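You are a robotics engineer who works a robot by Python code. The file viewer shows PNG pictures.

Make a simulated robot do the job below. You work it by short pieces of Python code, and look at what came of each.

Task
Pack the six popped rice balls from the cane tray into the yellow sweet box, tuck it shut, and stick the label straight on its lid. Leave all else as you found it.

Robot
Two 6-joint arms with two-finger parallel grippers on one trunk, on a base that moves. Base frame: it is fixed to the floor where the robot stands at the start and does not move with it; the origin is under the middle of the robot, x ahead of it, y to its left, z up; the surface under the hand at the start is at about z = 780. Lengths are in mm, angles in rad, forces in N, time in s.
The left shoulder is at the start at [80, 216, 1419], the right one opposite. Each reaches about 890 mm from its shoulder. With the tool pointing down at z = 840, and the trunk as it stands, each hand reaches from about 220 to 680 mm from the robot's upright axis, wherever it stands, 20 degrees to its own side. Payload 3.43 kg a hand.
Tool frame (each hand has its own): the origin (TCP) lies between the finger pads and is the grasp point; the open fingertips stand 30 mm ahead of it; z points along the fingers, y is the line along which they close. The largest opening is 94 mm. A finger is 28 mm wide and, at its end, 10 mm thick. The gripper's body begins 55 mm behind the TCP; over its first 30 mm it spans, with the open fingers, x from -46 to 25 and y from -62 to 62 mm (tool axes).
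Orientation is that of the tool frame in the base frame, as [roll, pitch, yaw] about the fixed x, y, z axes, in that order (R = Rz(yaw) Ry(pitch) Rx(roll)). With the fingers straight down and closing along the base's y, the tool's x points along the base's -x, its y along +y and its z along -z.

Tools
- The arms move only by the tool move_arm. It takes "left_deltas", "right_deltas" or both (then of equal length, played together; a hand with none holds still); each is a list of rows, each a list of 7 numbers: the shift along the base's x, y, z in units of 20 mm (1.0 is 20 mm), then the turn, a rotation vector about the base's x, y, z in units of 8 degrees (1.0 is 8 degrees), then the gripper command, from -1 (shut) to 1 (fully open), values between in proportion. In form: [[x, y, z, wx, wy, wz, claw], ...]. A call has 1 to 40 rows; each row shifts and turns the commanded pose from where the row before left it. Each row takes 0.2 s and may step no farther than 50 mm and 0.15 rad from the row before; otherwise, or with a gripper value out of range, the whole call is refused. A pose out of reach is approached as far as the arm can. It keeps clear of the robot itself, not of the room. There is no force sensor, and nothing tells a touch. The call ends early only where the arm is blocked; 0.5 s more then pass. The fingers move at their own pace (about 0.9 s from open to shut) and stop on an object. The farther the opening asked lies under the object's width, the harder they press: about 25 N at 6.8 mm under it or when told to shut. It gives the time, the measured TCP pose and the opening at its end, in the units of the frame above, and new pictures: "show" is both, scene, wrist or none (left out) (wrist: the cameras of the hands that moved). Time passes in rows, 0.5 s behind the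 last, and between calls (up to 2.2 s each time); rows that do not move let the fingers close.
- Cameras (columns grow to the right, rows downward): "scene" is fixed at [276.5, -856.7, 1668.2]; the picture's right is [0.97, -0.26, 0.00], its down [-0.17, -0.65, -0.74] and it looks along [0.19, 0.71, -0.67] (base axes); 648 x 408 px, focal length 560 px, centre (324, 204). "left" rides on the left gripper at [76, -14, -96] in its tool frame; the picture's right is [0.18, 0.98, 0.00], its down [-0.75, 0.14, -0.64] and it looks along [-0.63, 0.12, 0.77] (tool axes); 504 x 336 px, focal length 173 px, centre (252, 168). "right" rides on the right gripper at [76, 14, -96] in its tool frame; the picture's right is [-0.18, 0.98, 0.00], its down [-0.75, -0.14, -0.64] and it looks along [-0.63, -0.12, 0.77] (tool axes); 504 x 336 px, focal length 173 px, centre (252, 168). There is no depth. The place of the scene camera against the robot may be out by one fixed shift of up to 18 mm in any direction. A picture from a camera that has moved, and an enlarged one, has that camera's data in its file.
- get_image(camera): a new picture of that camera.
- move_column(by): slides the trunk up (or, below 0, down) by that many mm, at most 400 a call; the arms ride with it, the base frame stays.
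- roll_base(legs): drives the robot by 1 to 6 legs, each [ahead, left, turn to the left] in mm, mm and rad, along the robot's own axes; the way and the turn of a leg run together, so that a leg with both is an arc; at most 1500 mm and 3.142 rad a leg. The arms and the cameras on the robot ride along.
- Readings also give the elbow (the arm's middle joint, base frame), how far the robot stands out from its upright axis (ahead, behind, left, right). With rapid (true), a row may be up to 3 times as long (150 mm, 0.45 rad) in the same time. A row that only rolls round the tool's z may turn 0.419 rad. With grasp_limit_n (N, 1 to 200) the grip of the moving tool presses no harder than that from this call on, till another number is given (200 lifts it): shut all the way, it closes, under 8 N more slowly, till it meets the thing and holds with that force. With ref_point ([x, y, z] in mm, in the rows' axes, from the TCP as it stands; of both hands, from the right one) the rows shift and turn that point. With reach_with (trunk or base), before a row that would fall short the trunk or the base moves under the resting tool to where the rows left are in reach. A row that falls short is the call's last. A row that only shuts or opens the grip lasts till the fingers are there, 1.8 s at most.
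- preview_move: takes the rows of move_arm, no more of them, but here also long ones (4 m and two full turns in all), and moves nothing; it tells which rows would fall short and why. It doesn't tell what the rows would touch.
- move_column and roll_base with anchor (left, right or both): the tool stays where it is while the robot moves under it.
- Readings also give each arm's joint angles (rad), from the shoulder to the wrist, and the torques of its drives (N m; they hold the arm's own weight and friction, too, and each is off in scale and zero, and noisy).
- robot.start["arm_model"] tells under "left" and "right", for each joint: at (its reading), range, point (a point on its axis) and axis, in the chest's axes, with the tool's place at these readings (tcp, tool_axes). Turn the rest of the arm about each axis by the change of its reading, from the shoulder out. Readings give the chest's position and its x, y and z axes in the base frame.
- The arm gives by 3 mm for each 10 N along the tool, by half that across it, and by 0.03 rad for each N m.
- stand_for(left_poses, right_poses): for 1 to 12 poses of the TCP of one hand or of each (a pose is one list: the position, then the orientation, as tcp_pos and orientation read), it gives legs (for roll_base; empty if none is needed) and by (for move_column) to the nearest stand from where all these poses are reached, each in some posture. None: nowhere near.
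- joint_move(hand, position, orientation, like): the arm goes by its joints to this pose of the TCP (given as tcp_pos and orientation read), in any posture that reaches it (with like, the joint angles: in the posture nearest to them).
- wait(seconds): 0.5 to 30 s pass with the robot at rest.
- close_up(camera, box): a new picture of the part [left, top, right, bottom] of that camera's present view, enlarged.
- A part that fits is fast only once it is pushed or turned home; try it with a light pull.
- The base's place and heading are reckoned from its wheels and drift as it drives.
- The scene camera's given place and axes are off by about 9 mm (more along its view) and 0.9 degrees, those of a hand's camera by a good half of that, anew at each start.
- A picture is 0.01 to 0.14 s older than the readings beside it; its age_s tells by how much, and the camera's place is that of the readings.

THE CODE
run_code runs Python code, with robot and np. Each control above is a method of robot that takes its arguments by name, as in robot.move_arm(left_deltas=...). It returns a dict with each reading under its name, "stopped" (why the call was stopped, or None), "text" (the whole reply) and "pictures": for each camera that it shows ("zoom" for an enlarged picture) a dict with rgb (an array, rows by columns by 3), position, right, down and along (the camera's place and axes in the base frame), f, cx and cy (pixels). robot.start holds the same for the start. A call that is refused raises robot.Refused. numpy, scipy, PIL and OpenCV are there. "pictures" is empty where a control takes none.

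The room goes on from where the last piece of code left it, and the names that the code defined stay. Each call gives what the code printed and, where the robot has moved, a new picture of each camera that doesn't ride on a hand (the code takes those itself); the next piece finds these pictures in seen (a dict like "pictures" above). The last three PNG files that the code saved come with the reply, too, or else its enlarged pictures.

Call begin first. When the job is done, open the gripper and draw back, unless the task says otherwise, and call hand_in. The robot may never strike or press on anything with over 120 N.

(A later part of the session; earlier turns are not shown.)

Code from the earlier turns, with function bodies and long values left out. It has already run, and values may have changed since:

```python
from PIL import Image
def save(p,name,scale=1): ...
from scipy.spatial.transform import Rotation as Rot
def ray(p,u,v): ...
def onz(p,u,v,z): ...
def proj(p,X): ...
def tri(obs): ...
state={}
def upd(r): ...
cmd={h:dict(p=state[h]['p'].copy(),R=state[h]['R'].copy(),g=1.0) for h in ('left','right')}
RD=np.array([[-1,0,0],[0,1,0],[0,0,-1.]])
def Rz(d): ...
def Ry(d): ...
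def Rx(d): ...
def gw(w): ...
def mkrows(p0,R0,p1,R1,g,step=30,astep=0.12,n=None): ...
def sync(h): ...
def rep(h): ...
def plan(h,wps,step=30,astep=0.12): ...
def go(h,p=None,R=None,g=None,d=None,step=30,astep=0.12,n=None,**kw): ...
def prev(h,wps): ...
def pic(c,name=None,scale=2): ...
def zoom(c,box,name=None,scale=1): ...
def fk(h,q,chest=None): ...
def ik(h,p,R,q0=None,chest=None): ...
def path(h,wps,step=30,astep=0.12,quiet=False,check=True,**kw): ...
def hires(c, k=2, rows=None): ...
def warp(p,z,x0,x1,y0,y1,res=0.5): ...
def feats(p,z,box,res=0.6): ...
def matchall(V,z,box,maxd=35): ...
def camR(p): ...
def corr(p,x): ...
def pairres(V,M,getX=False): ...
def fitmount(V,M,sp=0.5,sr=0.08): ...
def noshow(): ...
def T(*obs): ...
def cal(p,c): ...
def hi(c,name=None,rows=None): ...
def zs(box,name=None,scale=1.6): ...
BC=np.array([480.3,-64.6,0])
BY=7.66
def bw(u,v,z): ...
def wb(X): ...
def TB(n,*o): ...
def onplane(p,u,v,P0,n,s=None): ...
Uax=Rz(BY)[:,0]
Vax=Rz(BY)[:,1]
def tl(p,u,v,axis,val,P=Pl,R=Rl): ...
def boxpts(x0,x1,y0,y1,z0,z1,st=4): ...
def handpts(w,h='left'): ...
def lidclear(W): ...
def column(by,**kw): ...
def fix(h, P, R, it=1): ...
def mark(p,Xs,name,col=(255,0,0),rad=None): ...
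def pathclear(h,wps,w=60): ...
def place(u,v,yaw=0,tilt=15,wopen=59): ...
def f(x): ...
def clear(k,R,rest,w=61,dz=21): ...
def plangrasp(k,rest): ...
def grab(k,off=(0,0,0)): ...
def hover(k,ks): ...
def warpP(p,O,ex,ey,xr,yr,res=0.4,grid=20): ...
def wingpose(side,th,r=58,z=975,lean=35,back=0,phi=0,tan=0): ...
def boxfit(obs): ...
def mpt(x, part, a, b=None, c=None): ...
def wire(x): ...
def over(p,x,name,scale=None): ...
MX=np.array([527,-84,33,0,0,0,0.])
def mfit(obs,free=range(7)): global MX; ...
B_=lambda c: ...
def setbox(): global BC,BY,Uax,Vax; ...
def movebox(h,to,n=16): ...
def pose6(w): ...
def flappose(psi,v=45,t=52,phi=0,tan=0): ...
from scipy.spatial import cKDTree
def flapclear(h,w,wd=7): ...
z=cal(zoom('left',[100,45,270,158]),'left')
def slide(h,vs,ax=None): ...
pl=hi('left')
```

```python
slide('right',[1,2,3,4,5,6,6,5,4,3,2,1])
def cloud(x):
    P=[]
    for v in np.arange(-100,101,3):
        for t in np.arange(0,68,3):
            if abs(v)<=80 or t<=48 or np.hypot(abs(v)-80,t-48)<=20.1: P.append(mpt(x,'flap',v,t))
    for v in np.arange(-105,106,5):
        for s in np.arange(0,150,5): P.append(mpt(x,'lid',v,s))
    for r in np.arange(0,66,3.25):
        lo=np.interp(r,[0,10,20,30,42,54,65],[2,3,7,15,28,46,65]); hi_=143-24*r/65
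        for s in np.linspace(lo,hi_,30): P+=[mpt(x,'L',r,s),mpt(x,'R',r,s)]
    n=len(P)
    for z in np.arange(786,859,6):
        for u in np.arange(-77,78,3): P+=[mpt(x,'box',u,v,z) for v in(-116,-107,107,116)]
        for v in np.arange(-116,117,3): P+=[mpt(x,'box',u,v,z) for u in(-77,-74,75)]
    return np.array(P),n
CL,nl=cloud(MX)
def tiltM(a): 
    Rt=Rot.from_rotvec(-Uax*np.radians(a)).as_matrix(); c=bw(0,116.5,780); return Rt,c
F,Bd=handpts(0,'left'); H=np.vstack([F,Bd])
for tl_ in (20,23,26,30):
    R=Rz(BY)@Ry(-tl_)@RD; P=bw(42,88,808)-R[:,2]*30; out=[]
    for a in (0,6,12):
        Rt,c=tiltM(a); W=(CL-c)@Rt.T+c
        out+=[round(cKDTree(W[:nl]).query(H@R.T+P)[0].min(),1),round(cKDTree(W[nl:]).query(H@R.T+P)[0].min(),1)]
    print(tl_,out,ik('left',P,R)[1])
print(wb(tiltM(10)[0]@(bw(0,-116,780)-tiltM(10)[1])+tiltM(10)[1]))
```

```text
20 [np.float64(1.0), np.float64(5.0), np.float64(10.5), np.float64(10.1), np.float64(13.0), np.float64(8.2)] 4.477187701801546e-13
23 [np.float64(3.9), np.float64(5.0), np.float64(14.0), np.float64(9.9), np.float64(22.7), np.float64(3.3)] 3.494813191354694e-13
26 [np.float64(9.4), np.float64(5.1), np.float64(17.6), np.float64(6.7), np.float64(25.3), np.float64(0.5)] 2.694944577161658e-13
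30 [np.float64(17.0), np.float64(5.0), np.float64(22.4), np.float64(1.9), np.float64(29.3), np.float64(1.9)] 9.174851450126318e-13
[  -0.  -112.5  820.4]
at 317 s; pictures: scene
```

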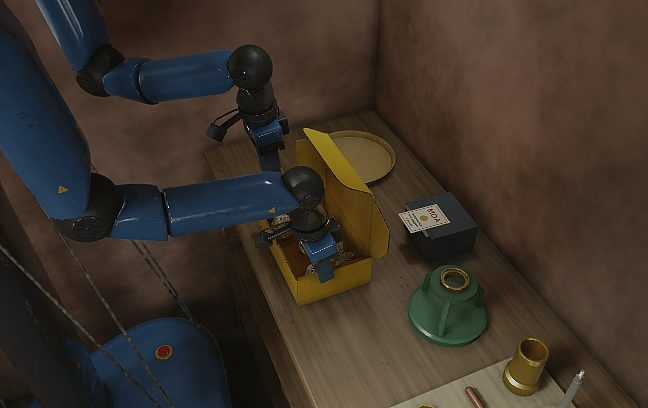

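```python
R=Rz(BY)@Ry(-25)@RD; P=bw(41,88,814)-R[:,2]*30; kA=cKDTree(CL)
print([round(kA.query(H@R.T+P-R[:,2]*b)[0].min(),1) for b in (0,20,40,60,90,120)])
path('left',[dict(p=P-R[:,2]*120,R=R,g=gw(0.5)),dict(n=3),dict(p=P-R[:,2]*55)])
print(wb(state['left']['p']),wb(P-R[:,2]*55))
pl=hi('left'); over(pl,MX,'l0.png')
```

```text
[np.float64(5.1), np.float64(5.2), np.float64(9.0), np.float64(10.1), np.float64(32.0), np.float64(32.2)]
left p [471.6  24.6 892.1] err [-0.8  0.   1.1] rerr [ 0.  -0.1  0.1] w 0.2 q [-0.59, 0.04, 0.0, 1.44, -0.31, -1.17, 0.8] t [-0.81, 9.24, 1.81, 7.33, -0.34, 0.51, -0.06] clk 319.4
[  4.3  88.1 892.1] [  5.1  88.  891. ]
at 319 s; pictures: scene, l0.png
```

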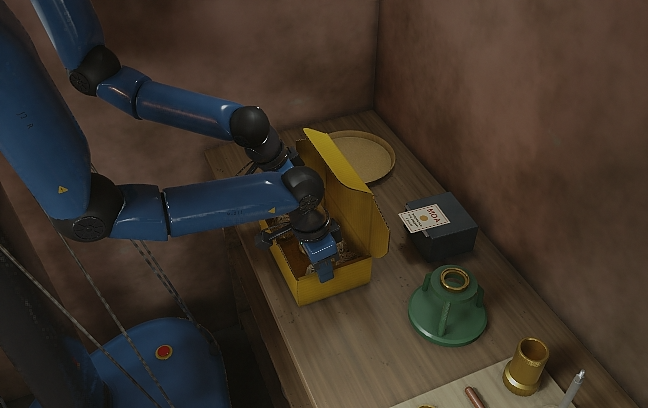

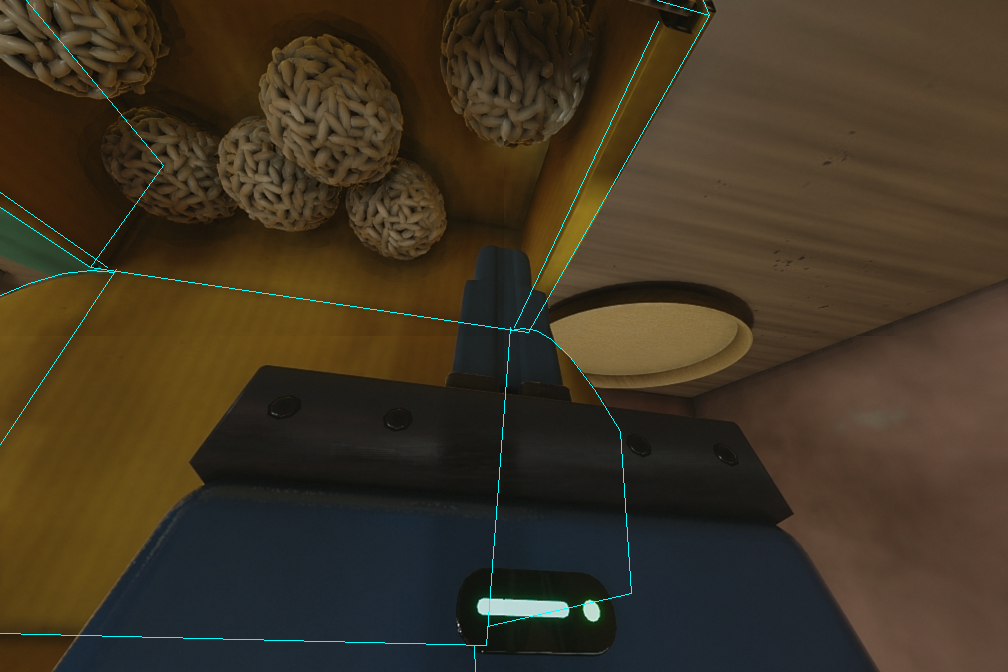

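```python
go('left',p=P-Vax*1.0,step=14)
PR0=cmd['right']['p'].copy(); RR0=cmd['right']['R'].copy()
def tilt(a,n=3):
    Rt,c=tiltM(a); go('right',p=Rt@(PR0-c)+c,R=Rt@RR0,n=n,quiet=True)
ims=[pic('left')['rgb']]
for a in (2,4,6): tilt(a); go('right',n=3,quiet=True); ims.append(pic('left')['rgb'])
Image.fromarray(np.vstack([np.hstack(ims[:2]),np.hstack(ims[2:])])).save('c.png'); rep('right'); rep('left')
```

```text
left p [495.   26.6 842.5] err [-0.6 -0.2  1.3] rerr [-0.  -0.1  0. ] w 0.2 q [-0.55, 0.14, 0.0, 1.16, -0.33, -0.98, 0.83] t [-1.35, 10.61, 1.84, 7.1, -0.42, 0.37, 0.0] clk 320.5
right p [ 469.5 -165.3  896.1] err [1.  1.3 0.8] rerr [0.3 0.1 0.1] w 8.7 q [-0.18, 0.01, 0.0, 1.55, -0.11, -1.38, 0.04] t [-0.12, 9.74, 0.04, 5.93, -0.25, 0.19, 0.17] clk 325.4
left p [494.7  26.6 842.9] err [-0.9 -0.2  1.7] rerr [-0.  -0.1  0. ] w 0.2 q [-0.55, 0.14, 0.0, 1.16, -0.33, -0.98, 0.83] t [-1.15, 10.89, 1.82, 6.64, -0.39, 0.41, 0.0] clk 325.4
at 325 s; pictures: scene, c.png
```

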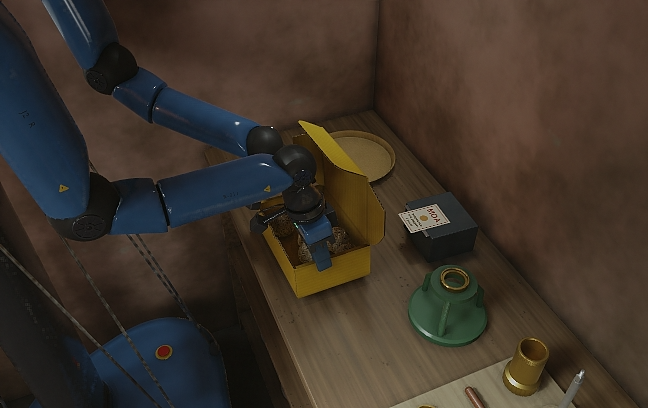

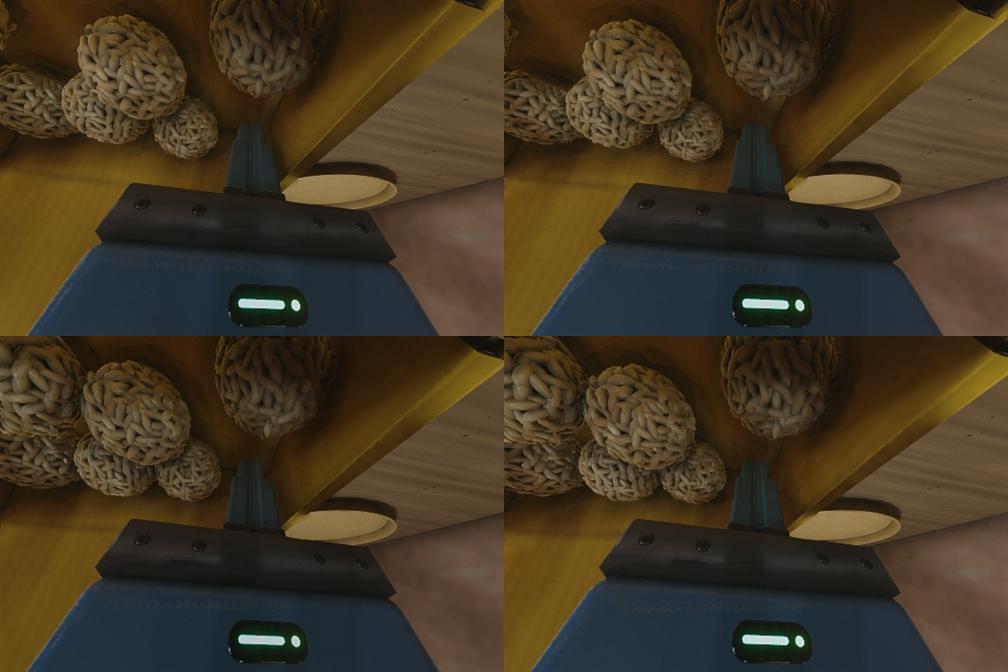

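```python
ims=[]
for a in (7.5,9,10.5,12): tilt(a); go('right',n=4,quiet=True); ims.append(pic('left')['rgb'])
Image.fromarray(np.vstack([np.hstack(ims[:2]),np.hstack(ims[2:])])).save('c.png'); rep('right'); rep('left'); pr=hi('right','r.png')
```

```text
right p [ 466.9 -153.7  918.7] err [ 0.2 -0.2  1.3] rerr [ 0.3  0.3 -0.2] w 8.7 q [-0.28, 0.01, 0.0, 1.6, -0.22, -1.47, 0.13] t [-0.31, 10.2, -0.14, 6.02, -0.35, 0.29, 0.19] clk 332.7
left p [494.7  26.6 842.9] err [-0.9 -0.2  1.7] rerr [-0.  -0.1  0. ] w 0.2 q [-0.55, 0.14, 0.0, 1.16, -0.33, -0.98, 0.83] t [-1.08, 10.97, 1.73, 6.6, -0.39, 0.41, -0.01] clk 332.7
at 333 s; pictures: scene, c.png, r.png
```

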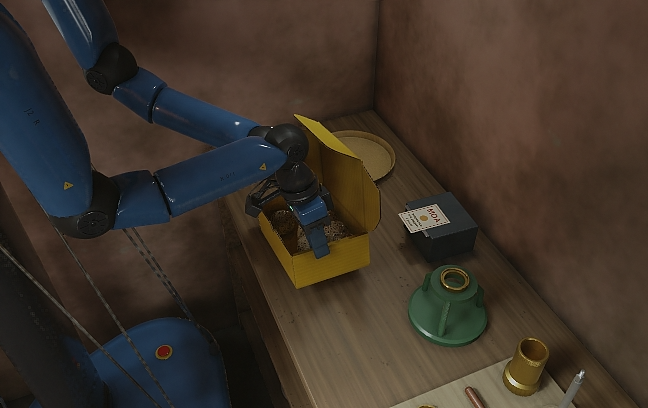

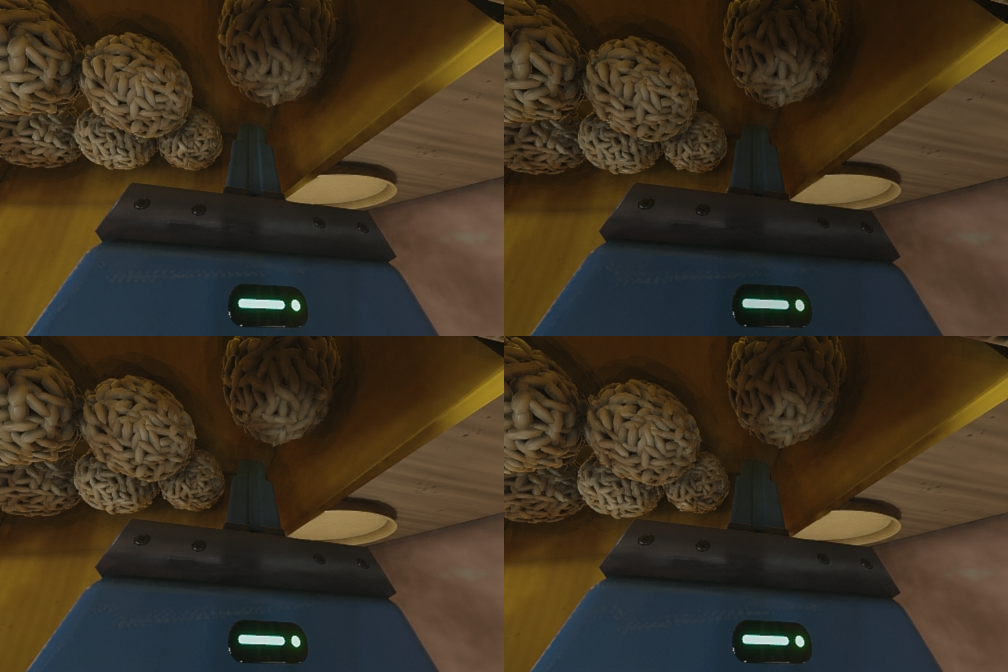

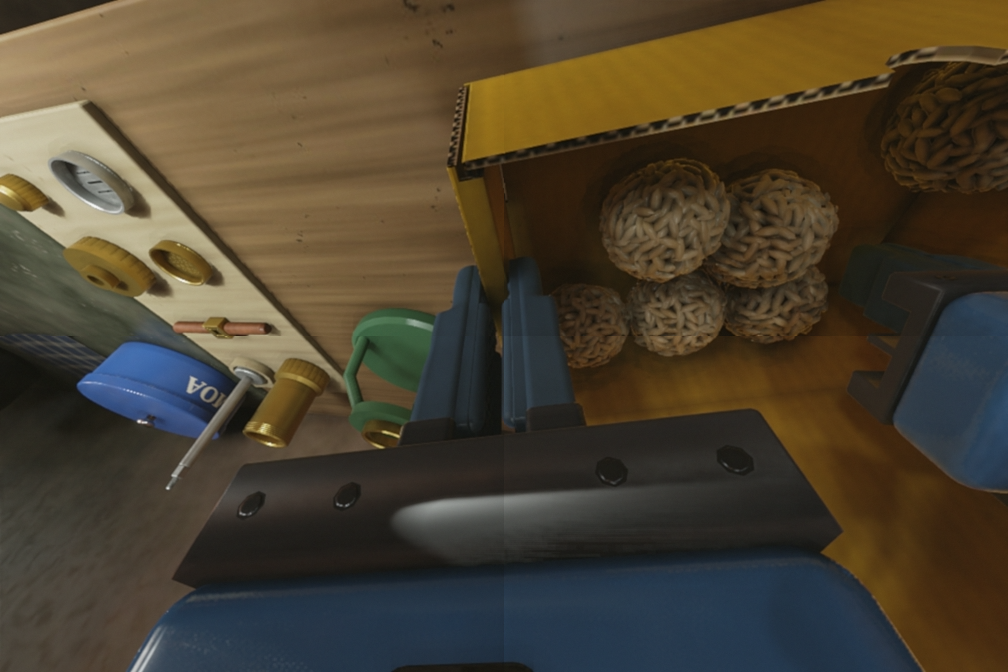

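```python
def both(wl,wr,check=True,quiet=False,**kw):
    # equal-length waypoint lists; each pair gets the same number of rows
    RL,RR=[],[]; s={h:dict(cmd[h]) for h in('left','right')}
    for a,b in zip(wl,wr):
        tg={}
        for h,w in(('left',a),('right',b)):
            tg[h]=(np.array(w.get('p',s[h]['p']),float)+w.get('d',0),w.get('R',s[h]['R']),w.get('g',s[h]['g']))
        n=a.get('n') or max(len(mkrows(s[h]['p'],s[h]['R'],*tg[h],a.get('step',30))) for h in tg)
        RL+=mkrows(s['left']['p'],s['left']['R'],*tg['left'],n=n); RR+=mkrows(s['right']['p'],s['right']['R'],*tg['right'],n=n)
        for h in tg: s[h]=dict(p=tg[h][0],R=tg[h][1],g=tg[h][2])
    assert len(RL)<=40
    if check:
        t=robot.preview_move(left_deltas=RL,right_deltas=RR)['text']
        if check=='only': print(t); return
        if 'fall short' in t: print('NOT MOVED',t); raise RuntimeError('unreachable')
    r=robot.move_arm(left_deltas=RL,right_deltas=RR,**kw); upd(r)
    if r['stopped'] or 'out of reach' in r['text']:
        print(r['text']); sync('left'); sync('right'); raise RuntimeError('stopped')
    for h in s: cmd[h].update(s[h])
    if not quiet: rep('left'); rep('right')
PL0=cmd['left']['p'].copy(); RL0=cmd['left']['R'].copy()
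def tilt2(a,n=3):
    Rt,c=tiltM(a); Ru,_=tiltM(a-12)
    both([dict(p=Ru@(PL0-c)+c,R=Ru@RL0,n=n),dict(n=4)],[dict(p=Rt@(PR0-c)+c,R=Rt@RR0),{}],quiet=True)
ims=[]; ref=pic('right')['rgb'][130:190,275:420].astype(float)
for a in (14,16,18,20):
    tilt2(a); im=pic('right')['rgb']; ims.append(im); dd=abs(im[130:190,275:420]-ref).mean(); print(a,dd)
    if dd>12: break
while len(ims)<4: ims.append(ims[-1])
Image.fromarray(np.vstack([np.hstack(ims[:2]),np.hstack(ims[2:])])).save('c.png'); rep('right'); rep('left')
```

```text
14 5.280459770114943
16 6.8806130268199235
18 8.238199233716475
20 14.524406130268199
right p [ 465.3 -131.3  944.5] err [ 1.5  1.3 -0. ] rerr [-0.2 -0.2 -0.2] w 8.7 q [-0.41, 0.04, 0.0, 1.63, -0.38, -1.58, 0.22] t [-0.46, 10.63, -0.15, 5.94, -0.37, 0.25, 0.2] clk 338.6
left p [493.2  35.1 846.8] err [-1.2 -0.4  2.1] rerr [ 0.3 -0.1 -0. ] w 0.2 q [-0.48, 0.08, 0.0, 1.25, -0.19, -0.9, 0.73] t [-1.42, 9.97, 1.87, 6.68, -0.17, 0.57, -0.01] clk 338.6
at 339 s; pictures: scene, c.png
```

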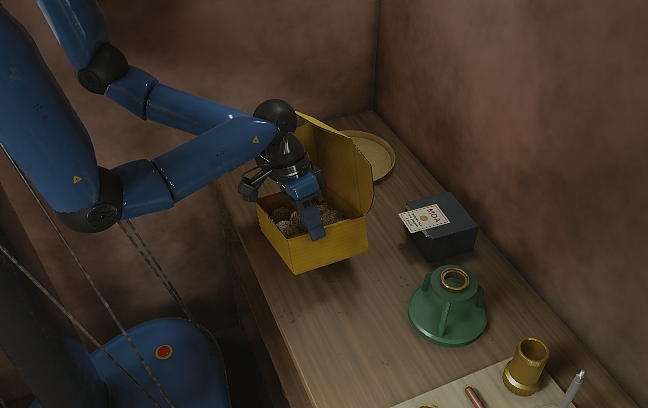

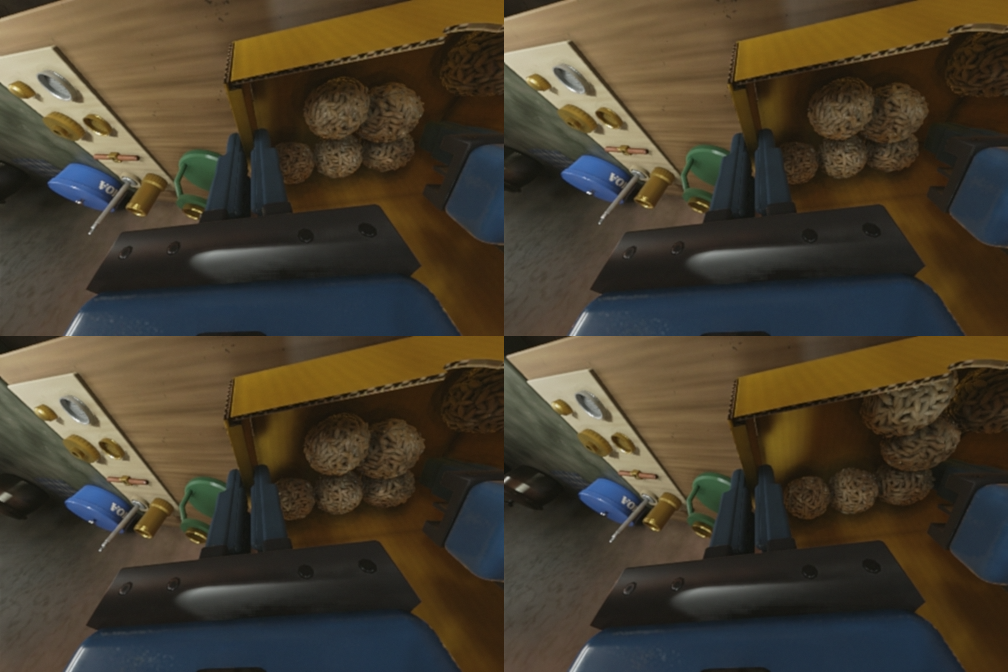

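```python
for a in (16,12): tilt2(a,4)
for a in (8,4,1.5,0): tilt(a,4)
go('right',n=5)
pl=hi('left','l.png'); pr=hi('right','r.png')
```

```text
right p [ 471.4 -176.6  872.7] err [1.4 0.8 0.7] rerr [-0.2  0.1  0.1] w 8.7 q [-0.1, 0.02, 0.0, 1.46, 0.0, -1.31, -0.04] t [-0.32, 9.84, -0.2, 5.71, 0.07, 0.25, 0.22] clk 347.7
at 348 s; pictures: scene, l.png, r.png
```

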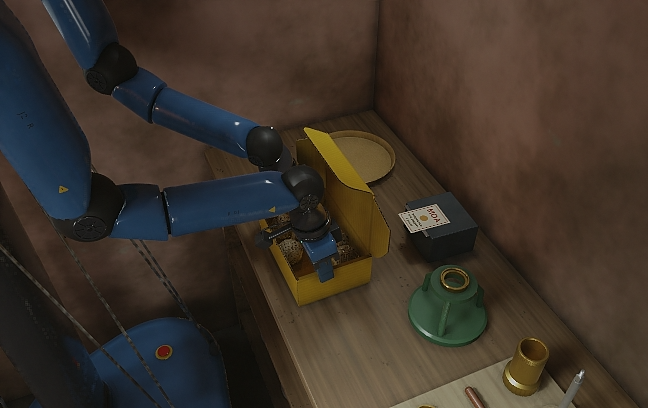

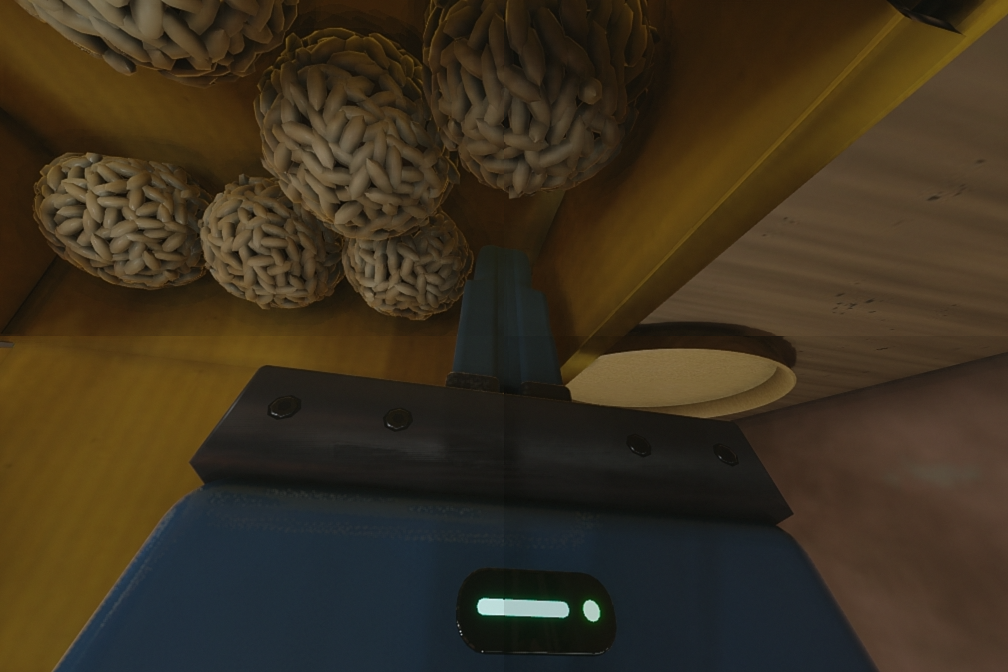

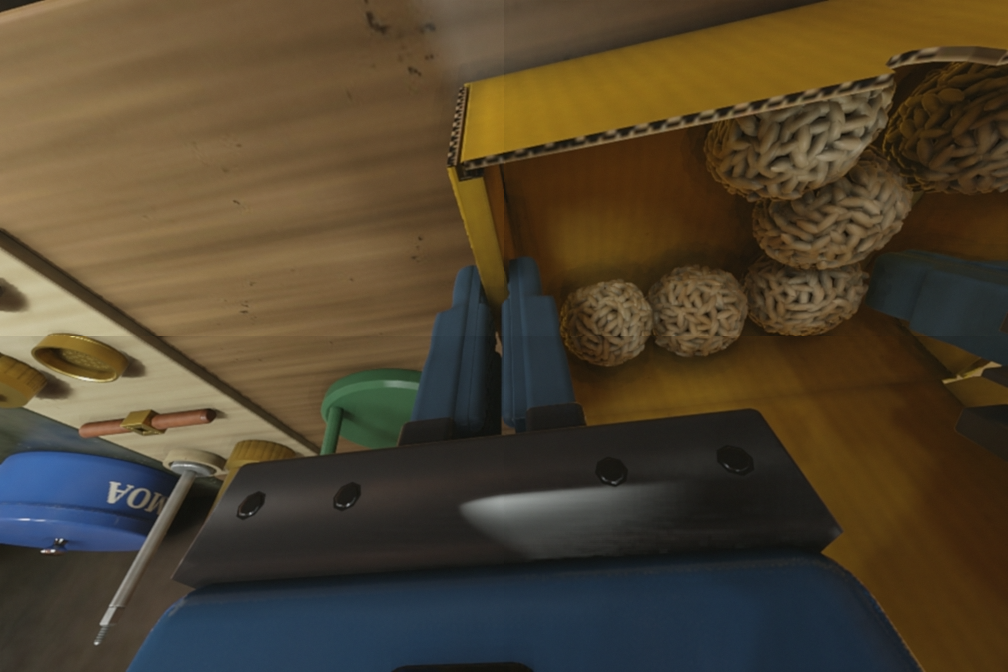

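```python
go('left',d=-cmd['left']['R'][:,2]*120,step=15,quiet=True)
go('left',p=bw(-25,45,945),R=Rz(BY)@Ry(-5)@RD,g=gw(60))
pl=hi('left'); over(pl,MX,'l.png')
im=warpP(pl,bw(0,0,809.5),Vax,Uax,(-130,130),(-90,90),0.3,10); Image.fromarray(im).save('w.png')
```

```text
left p [447.9 -22.9 946.8] err [-0.6 -0.7  1.8] rerr [ 0.   0.  -0.3] w 59.4 q [-0.6, 0.19, 0.0, 1.49, -0.06, -1.61, 0.73] t [-1.31, 12.0, 1.83, 6.56, -0.16, 0.07, 0.02] clk 350.9
at 351 s; pictures: scene, l.png, w.png
```

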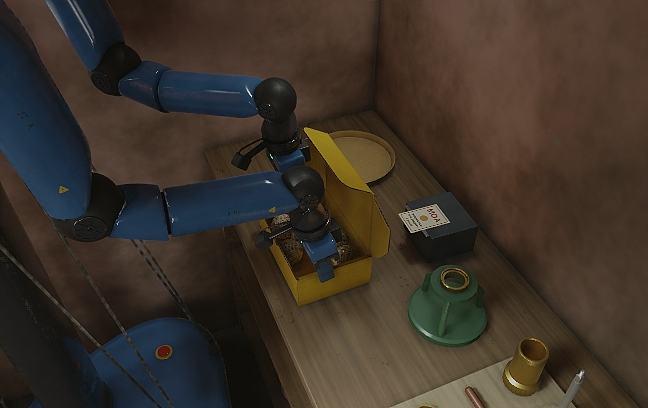

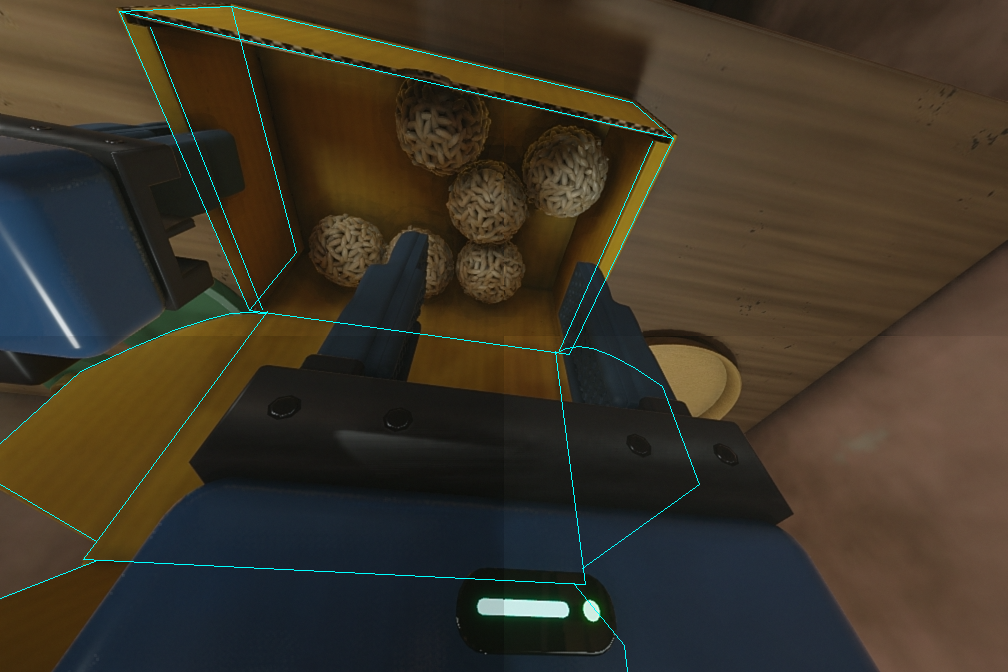

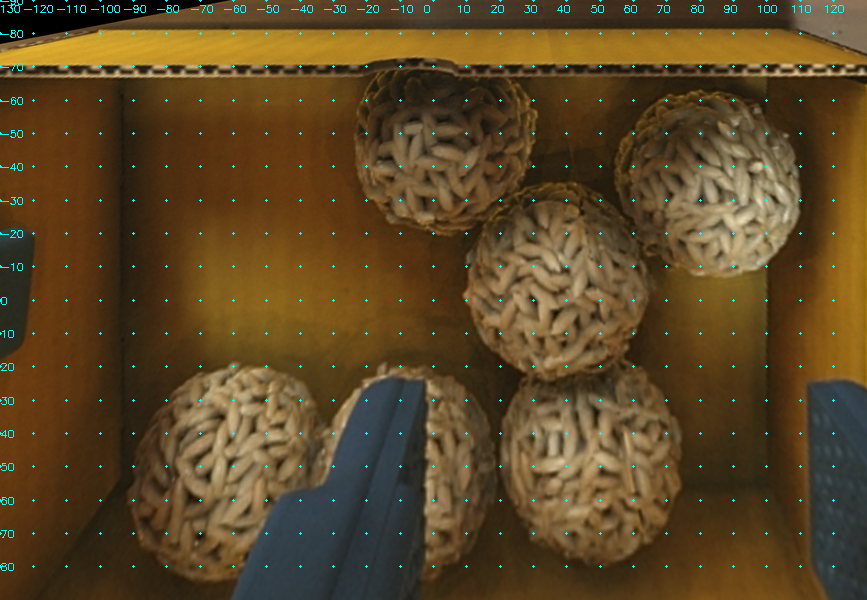

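```python
go('right',g=gw(26),n=4,quiet=True)
path('right',[dict(d=[-12,-2,50]),dict(p=bw(-40,-230,950)),dict(p=bw(-60,-330,1010),R=Rz(BY+45)@Ry(-25)@RD)],step=25,quiet=True)
def shift(src,dst,yaw0,yaw1,tilt0=0,tilt1=8,w=60,off=(0,0),lift=0):
    R0=Rz(BY)@Ry(-tilt0)@Rz(yaw0)@RD; R1=Rz(BY)@Ry(-tilt1)@Rz(yaw1)@RD
    P0=bw(src[0]+off[0],src[1]+off[1],809.5)-R0[:,2]*22
    F,Bd=handpts(w); H=np.vstack([F,Bd]); kl=cKDTree(cloud(MX)[0][:nl])
    P1=bw(dst[0],dst[1],810.5)-R1@R0.T@(bw(*src,809.5)-P0)
    cs=[kl.query(H@R.T+P+[0,0,dz])[0].min() for R,P in((R0,P0),(R1,P1)) for dz in (0,30,60)]; print('lid clearance',np.round(cs)); assert min(cs)>5
    go('left',p=P0+[0,0,62],R=R0,g=gw(w),quiet=True); go('left',p=P0+[0,0,45],n=3,quiet=True)
    e=cmd['left']['p']-state['left']['p']; e[2]=np.clip(e[2],-1,1)
    go('left',p=P0+e,step=9)
    go('left',g=-1,n=1,grasp_limit_n=5,quiet=True); go('left',n=2)
    assert 48<state['left']['w']<55
    return P1+e,R1
P1,R1=shift((-46,4),(-16,-55),0,0,off=(-3.5,0))
pic('left','l0.png')
path('left',[dict(d=[0,0,8]),dict(p=bw(-42,-50,841)),dict(p=P1+[0,0,8],R=R1),dict(p=P1,step=4)],step=12)
go('left',g=gw(59),n=3,quiet=True); path('left',[dict(d=[-4,0,30],step=10),dict(p=bw(-30,20,935))])
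pl=hi('left'); Image.fromarray(warpP(pl,bw(0,0,809.5),Vax,Uax,(-130,130),(-90,90),0.3,10)).save('w.png')
```

```text
lid clearance [23. 24. 26. 25. 21. 26.]
left p [429.8 -67.3 831.4] err [-0.8 -1.9  0.9] rerr [ 0.  -0.1 -0.2] w 59.4 q [-0.68, 0.35, 0.0, 0.89, -0.0, -1.24, 0.81] t [-1.07, 14.0, 1.81, 6.28, -0.08, 0.04, -0.03] clk 359.3
left p [429.5 -67.3 831.8] err [-1.1 -1.9  1.3] rerr [-0.  -0.2 -0.2] w 53.3 q [-0.68, 0.35, 0.0, 0.89, -0.0, -1.24, 0.82] t [-1.76, 11.67, 1.84, 4.98, 0.19, -0.16, -0.01] clk 361.4
left p [ 463.5 -121.2  831.3] err [-1.9 -1.1  0.5] rerr [-0.1  0.1 -0.4] w 53.3 q [-0.76, 0.59, 0.0, 0.48, -0.13, -0.98, 0.96] t [-1.73, 16.23, 1.83, 6.03, -0.18, 0.13, 0.03] clk 363.7
left p [446.  -50.7 935.6] err [-1.  -3.1  0.6] rerr [-0.3 -0.3 -0.3] w 58.9 q [-0.67, 0.21, 0.0, 1.43, -0.1, -1.53, 0.81] t [-0.86, 12.69, 1.79, 6.79, -0.19, 0.2, -0.04] clk 367.3
at 367 s; pictures: scene, l0.png, w.png
```

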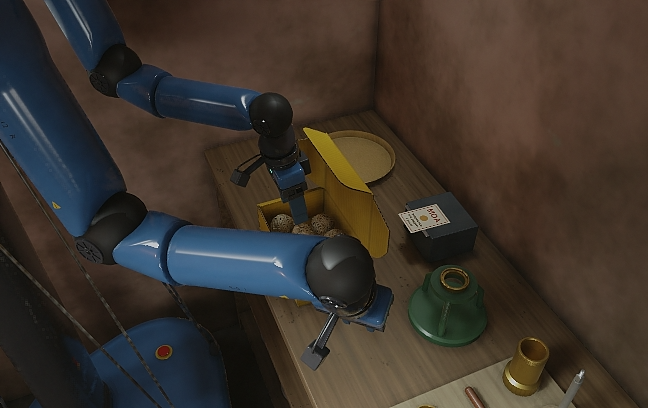

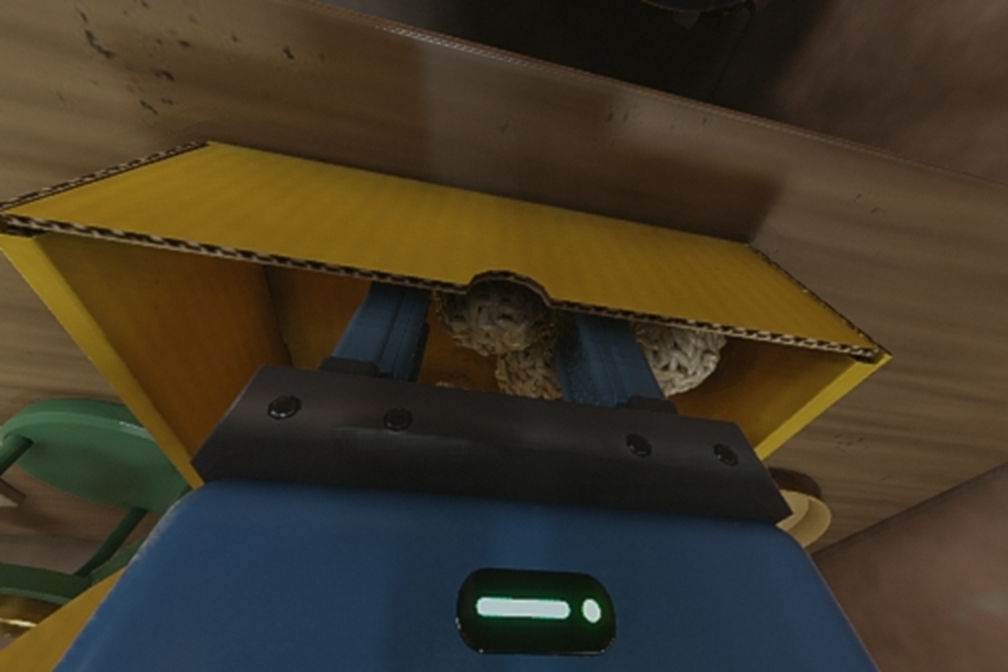

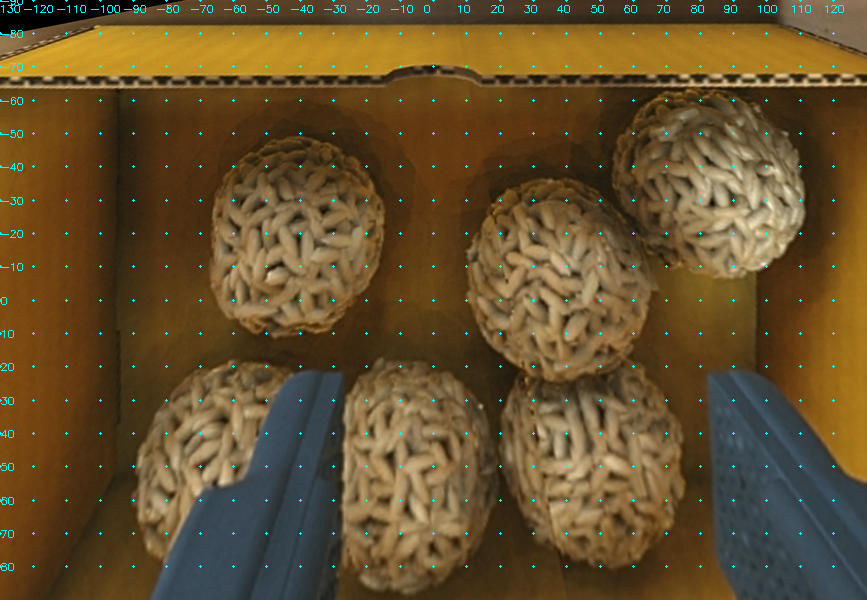

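```python
P1,R1=shift((-6,37.5),(-19,14),-25,-90,tilt0=12,tilt1=6,w=59)
path('left',[dict(d=[-6,0,56],step=14),dict(p=P1+[0,0,56],R=R1),dict(p=P1+[0,0,10],step=14),dict(p=P1,step=4)])
go('left',g=gw(58),n=3,quiet=True); path('left',[dict(d=[-2,0,30],step=10),dict(p=bw(-32,60,925))])
pl=hi('left','l.png'); Image.fromarray(warpP(pl,bw(0,0,809.5),Vax,Uax,(-130,130),(-90,90),0.3,10)).save('w.png')
```

```text
lid clearance [11.  7. 12. 17. 13. 20.]
left p [464.1 -27.7 831.2] err [-1.8 -2.2  1.2] rerr [ 0.  -0.4 -0.2] w 58.9 q [-0.63, 0.26, 0.0, 1.01, -0.16, -1.12, 0.39] t [-1.02, 12.2, 1.9, 6.57, -0.2, 0.11, -0.06] clk 371.0
left p [464.  -27.2 831.1] err [-1.9 -1.7  1.1] rerr [ 0.  -0.4 -0.2] w 52.3 q [-0.63, 0.26, 0.0, 1.01, -0.16, -1.12, 0.39] t [-1.03, 12.59, 1.82, 5.95, -0.23, 0.19, -0.02] clk 373.3
left p [458.  -51.  832.4] err [-0.5 -0.7  1. ] rerr [-0.3 -0.   0. ] w 52.3 q [-0.65, 0.35, 0.0, 0.9, -0.08, -1.17, -0.76] t [-2.07, 12.51, 1.82, 5.57, -0.05, 0.01, 0.01] clk 378.0
left p [437.5 -10.5 925.6] err [-2.  -2.2  0.6] rerr [-0.4 -0.   0. ] w 58.3 q [-0.6, 0.14, 0.0, 1.49, -0.07, -1.55, -0.84] t [-1.46, 11.51, 1.88, 6.74, -0.28, 0.13, 0.02] clk 381.1
at 381 s; pictures: scene, l.png, w.png
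```

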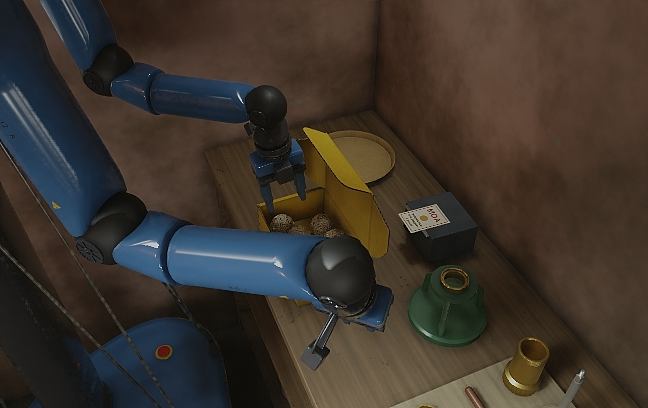

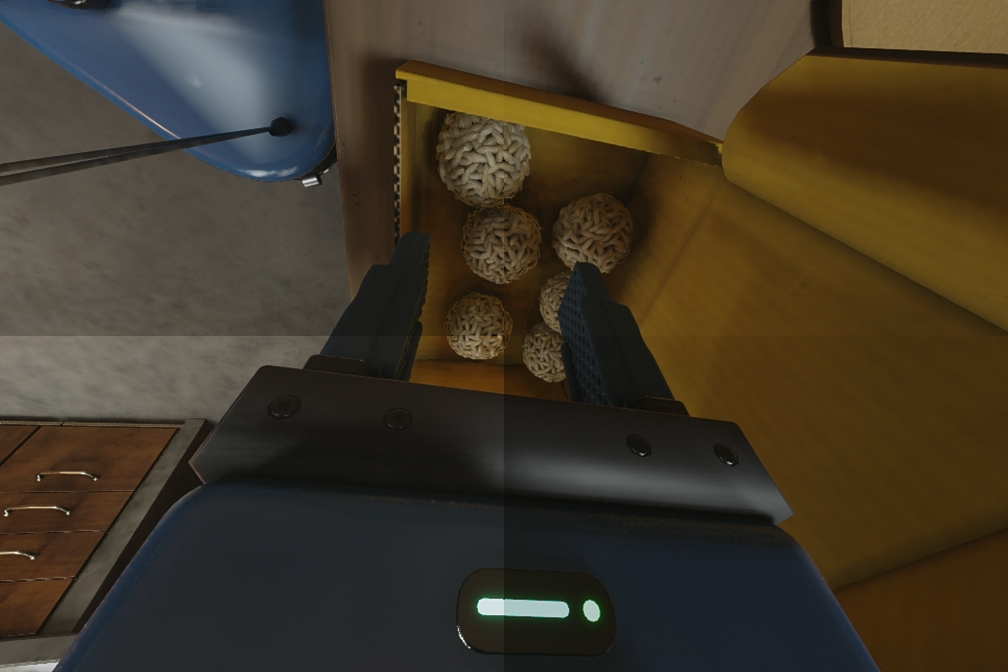

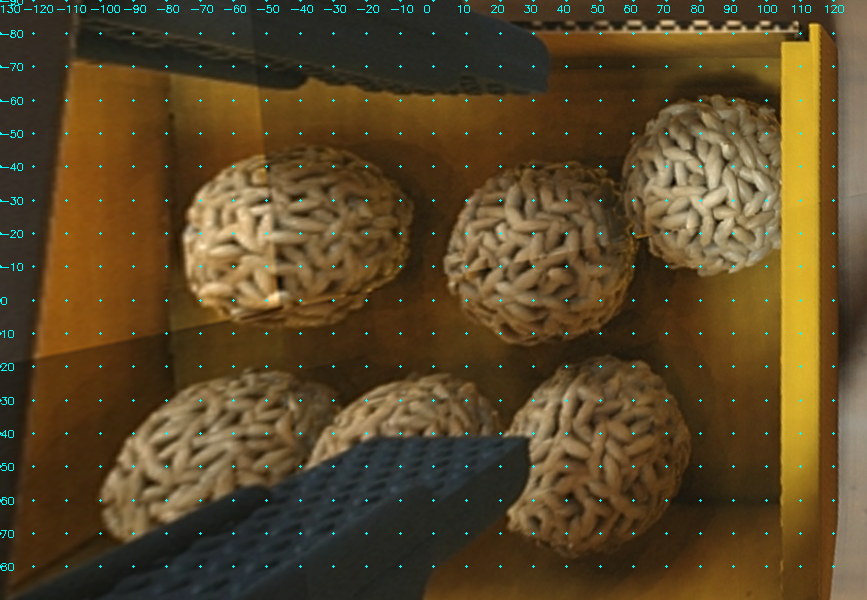

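```python
def handpts(w,h='left'):
    s=-1 if h=='left' else 1; P=[]
    for k in (1,-1):
        P+=[boxpts(-14,14,k*w/2,k*(w/2+10),4,30,3),boxpts(-16,16,k*w/2,k*(w/2+14),-43,4,5),boxpts(-16,16,k*w/2,k*(w/2+19),-66,-43,6)]
    F=np.vstack(P)
    cyl=np.array([[37*np.cos(a),37*np.sin(a),z] for a in np.linspace(0,6.283,30) for z in np.arange(-242,-107,8)])
    Bd=np.vstack([boxpts(-20,25,-52,52,-75,-55,8),boxpts(-27,27,-54,54,-108,-75,8),boxpts(-46,-20,-20,20,-105,-58,8),cyl,boxpts(60,108,s*14-22,s*14+22,-130,-80,8),boxpts(30,90,s*14-10,s*14+10,-145,-120,8)])
    return F,Bd
cmd['left']['p']=cmd['left']['p']+np.array([-1.5,-1.8,0.8])
P1,R1=shift((-34,82),(-27,62),-90,-90,tilt0=0,tilt1=0,w=59,off=(3,0))
P1=cmd['left']['p']+Uax*6-Vax*20
path('left',[dict(d=[0,0,1.5]),dict(p=P1+[0,0,1.5],step=4),dict(p=P1+[0,0,0.3]),dict(n=3)])
go('left',g=gw(58),n=4,quiet=True); path('left',[dict(d=[0,0,30],step=10),dict(p=bw(-32,60,925)),dict(p=bw(-25,45,945),R=Rz(BY)@Ry(-5)@RD,g=1)])
pl=hi('left'); over(pl,MX,'l.png'); Image.fromarray(warpP(pl,bw(0,0,809.5),Vax,Uax,(-130,130),(-90,90),0.3,10)).save('w.png')
```

```text
lid clearance [16. 16. 16.  9.  9.  9.]
left p [437.3  15.  831.9] err [-0.7 -0.  -0.6] rerr [-0.2  0.   0.1] w 58.3 q [-0.51, 0.21, 0.0, 1.1, 0.0, -1.31, -0.92] t [-1.17, 12.34, 1.79, 6.01, -0.16, 0.1, -0.02] clk 384.4
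left p [437.6  14.7 831.8] err [-0.4 -0.3 -0.7] rerr [-0.2 -0.1  0.1] w 53.0 q [-0.51, 0.21, 0.0, 1.09, 0.0, -1.31, -0.92] t [-1.14, 11.72, 1.77, 6.32, -0.1, 0.0, -0.02] clk 386.0
left p [447.4  -4.6 831.1] err [ 0.7 -0.7 -1.7] rerr [-0.2 -0.1  0.1] w 53.0 q [-0.54, 0.27, 0.0, 1.01, 0.0, -1.28, -0.89] t [-1.0, 12.33, 1.84, 6.42, -0.11, 0.01, -0.02] clk 388.3
left p [447.2 -22.4 942.4] err [-1.3 -0.2 -2.6] rerr [-0.1 -0.4 -0.1] w 93.9 q [-0.6, 0.18, 0.0, 1.49, -0.06, -1.6, 0.74] t [-0.97, 12.57, 1.75, 6.69, -0.14, 0.22, -0.07] clk 394.2
at 394 s; pictures: scene, l.png, w.png
```

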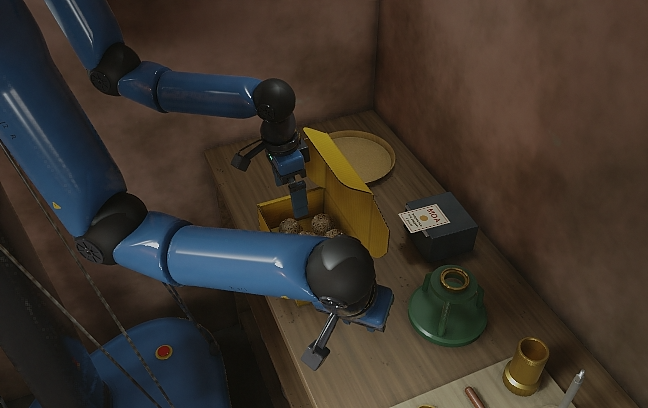

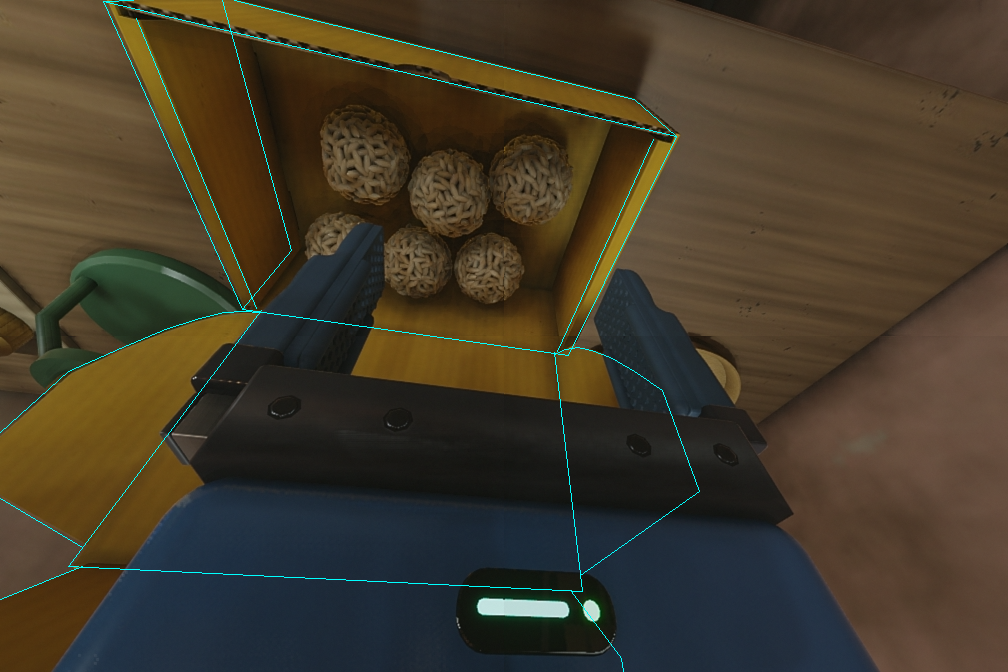

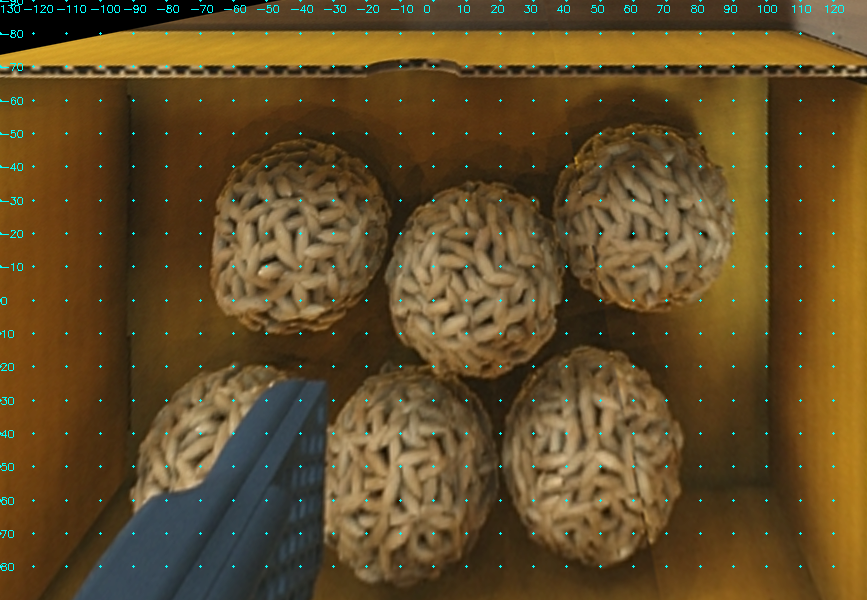

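```python
def clearance(h,w,x,wd=7,skip=()):
    F,Bd=handpts(wd,h); H=np.vstack([F,Bd])@w['R'].T+w['p']; C,n=cloud(x)
    nf=sum(1 for v in np.arange(-100,101,3) for t in np.arange(0,68,3) if abs(v)<=80 or t<=48 or np.hypot(abs(v)-80,t-48)<=20.1)
    b=(H-BC)@Rz(BY); tb=np.sqrt(np.maximum(-121-b[:,0],0)**2+np.maximum(b[:,2]-780,0)**2).min()
    return [round(float(a),1) for a in (cKDTree(C[:nf]).query(H)[0].min(),cKDTree(C[n:]).query(H)[0].min(),tb)]
x=MX.copy(); x[3:6]=[50,92,92]
for lean,z,r in [(35,975,58),(35,975,62),(38,973,62),(40,972,62),(42,972,62)]:
    print(lean,z,r,clearance('left',wingpose('left',92,r=r,z=z,lean=lean,phi=50),x),clearance('left',wingpose('left',92,r=r,z=z,lean=lean,phi=50),x,24))
print('table edge',wb(onz(pl,700,0,780)),wb(onz(pl,1000,107,780)))
WP=dict(r=62,z=973,lean=38)
path('left',[dict(p=bw(-35,120,985),g=gw(26)),wingpose('left',52,back=65,**WP)])
path('right',[dict(p=bw(20,-290,1030),R=Rz(BY+80)@Ry(-35)@RD),wingpose('right',0,back=65,**WP)])
seqL=[wingpose('left',52,**WP)]+[wingpose('left',52+40*t/92,**WP) for t in range(8,93,12)]+[wingpose('left',92,phi=f,**WP) for f in range(7,51,7)]+[wingpose('left',92,phi=49,back=50,**WP)]
seqR=[wingpose('right',0,**WP)]+[wingpose('right',t,**WP) for t in range(8,93,12)]+[wingpose('right',92,phi=f,**WP) for f in range(7,51,7)]+[wingpose('right',92,phi=49,back=50,**WP)]
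both(seqL,seqR,check='only')
pl=hi('left'); over(pl,MX,'l.png'); pr=hi('right'); over(pr,MX,'r.png')
```

```text
35 975 58 [5.4, 13.6, 19.7] [5.4, 13.6, 19.7]
35 975 62 [8.1, 10.6, 21.0] [8.1, 10.6, 21.0]
38 973 62 [8.5, 10.0, 13.2] [8.5, 9.8, 13.2]
40 972 62 [9.0, 9.3, 8.8] [9.0, 9.3, 8.8]
42 972 62 [10.9, 8.3, 4.9] [10.9, 8.3, 4.9]
table edge [-124.3  131.5  780. ] [-116.8  341.9  780. ]
left p [ 452.8  102.4 1023.5] err [-0.6 -0.1 -0.7] rerr [-0.  -0.4 -0.4] w 55.0 q [-0.18, -0.24, 0.0, 2.06, 0.22, -1.19, -0.36] t [-1.57, 5.09, 1.79, 7.69, 0.24, 0.67, 0.02] clk 396.9
right p [ 585.1 -258.2 1023.6] err [ 0.7 -0.5 -0.6] rerr [ 0.  -0.2  0.1] w 25.6 q [0.31, 0.58, 0.0, 1.01, 0.62, -1.86, -1.92] t [-0.18, 18.98, -0.21, 5.54, 0.76, -0.2, 0.2] clk 399.7
left hand would fall short: row 34, 35 (row 34: the arm would meet the robot's body; short by 15.0 mm and 0.0 rad; no clear posture reaches the last pose from here; it does with the base 0.0 mm ahead and -100.0 to the left; it does with the tool turned by [-0.017, -0.017, -0.524] rad about the base axes; with reach_with the robot looks for a place from which the rows are in reach)
at 400 s; pictures: scene, l.png, r.png
```

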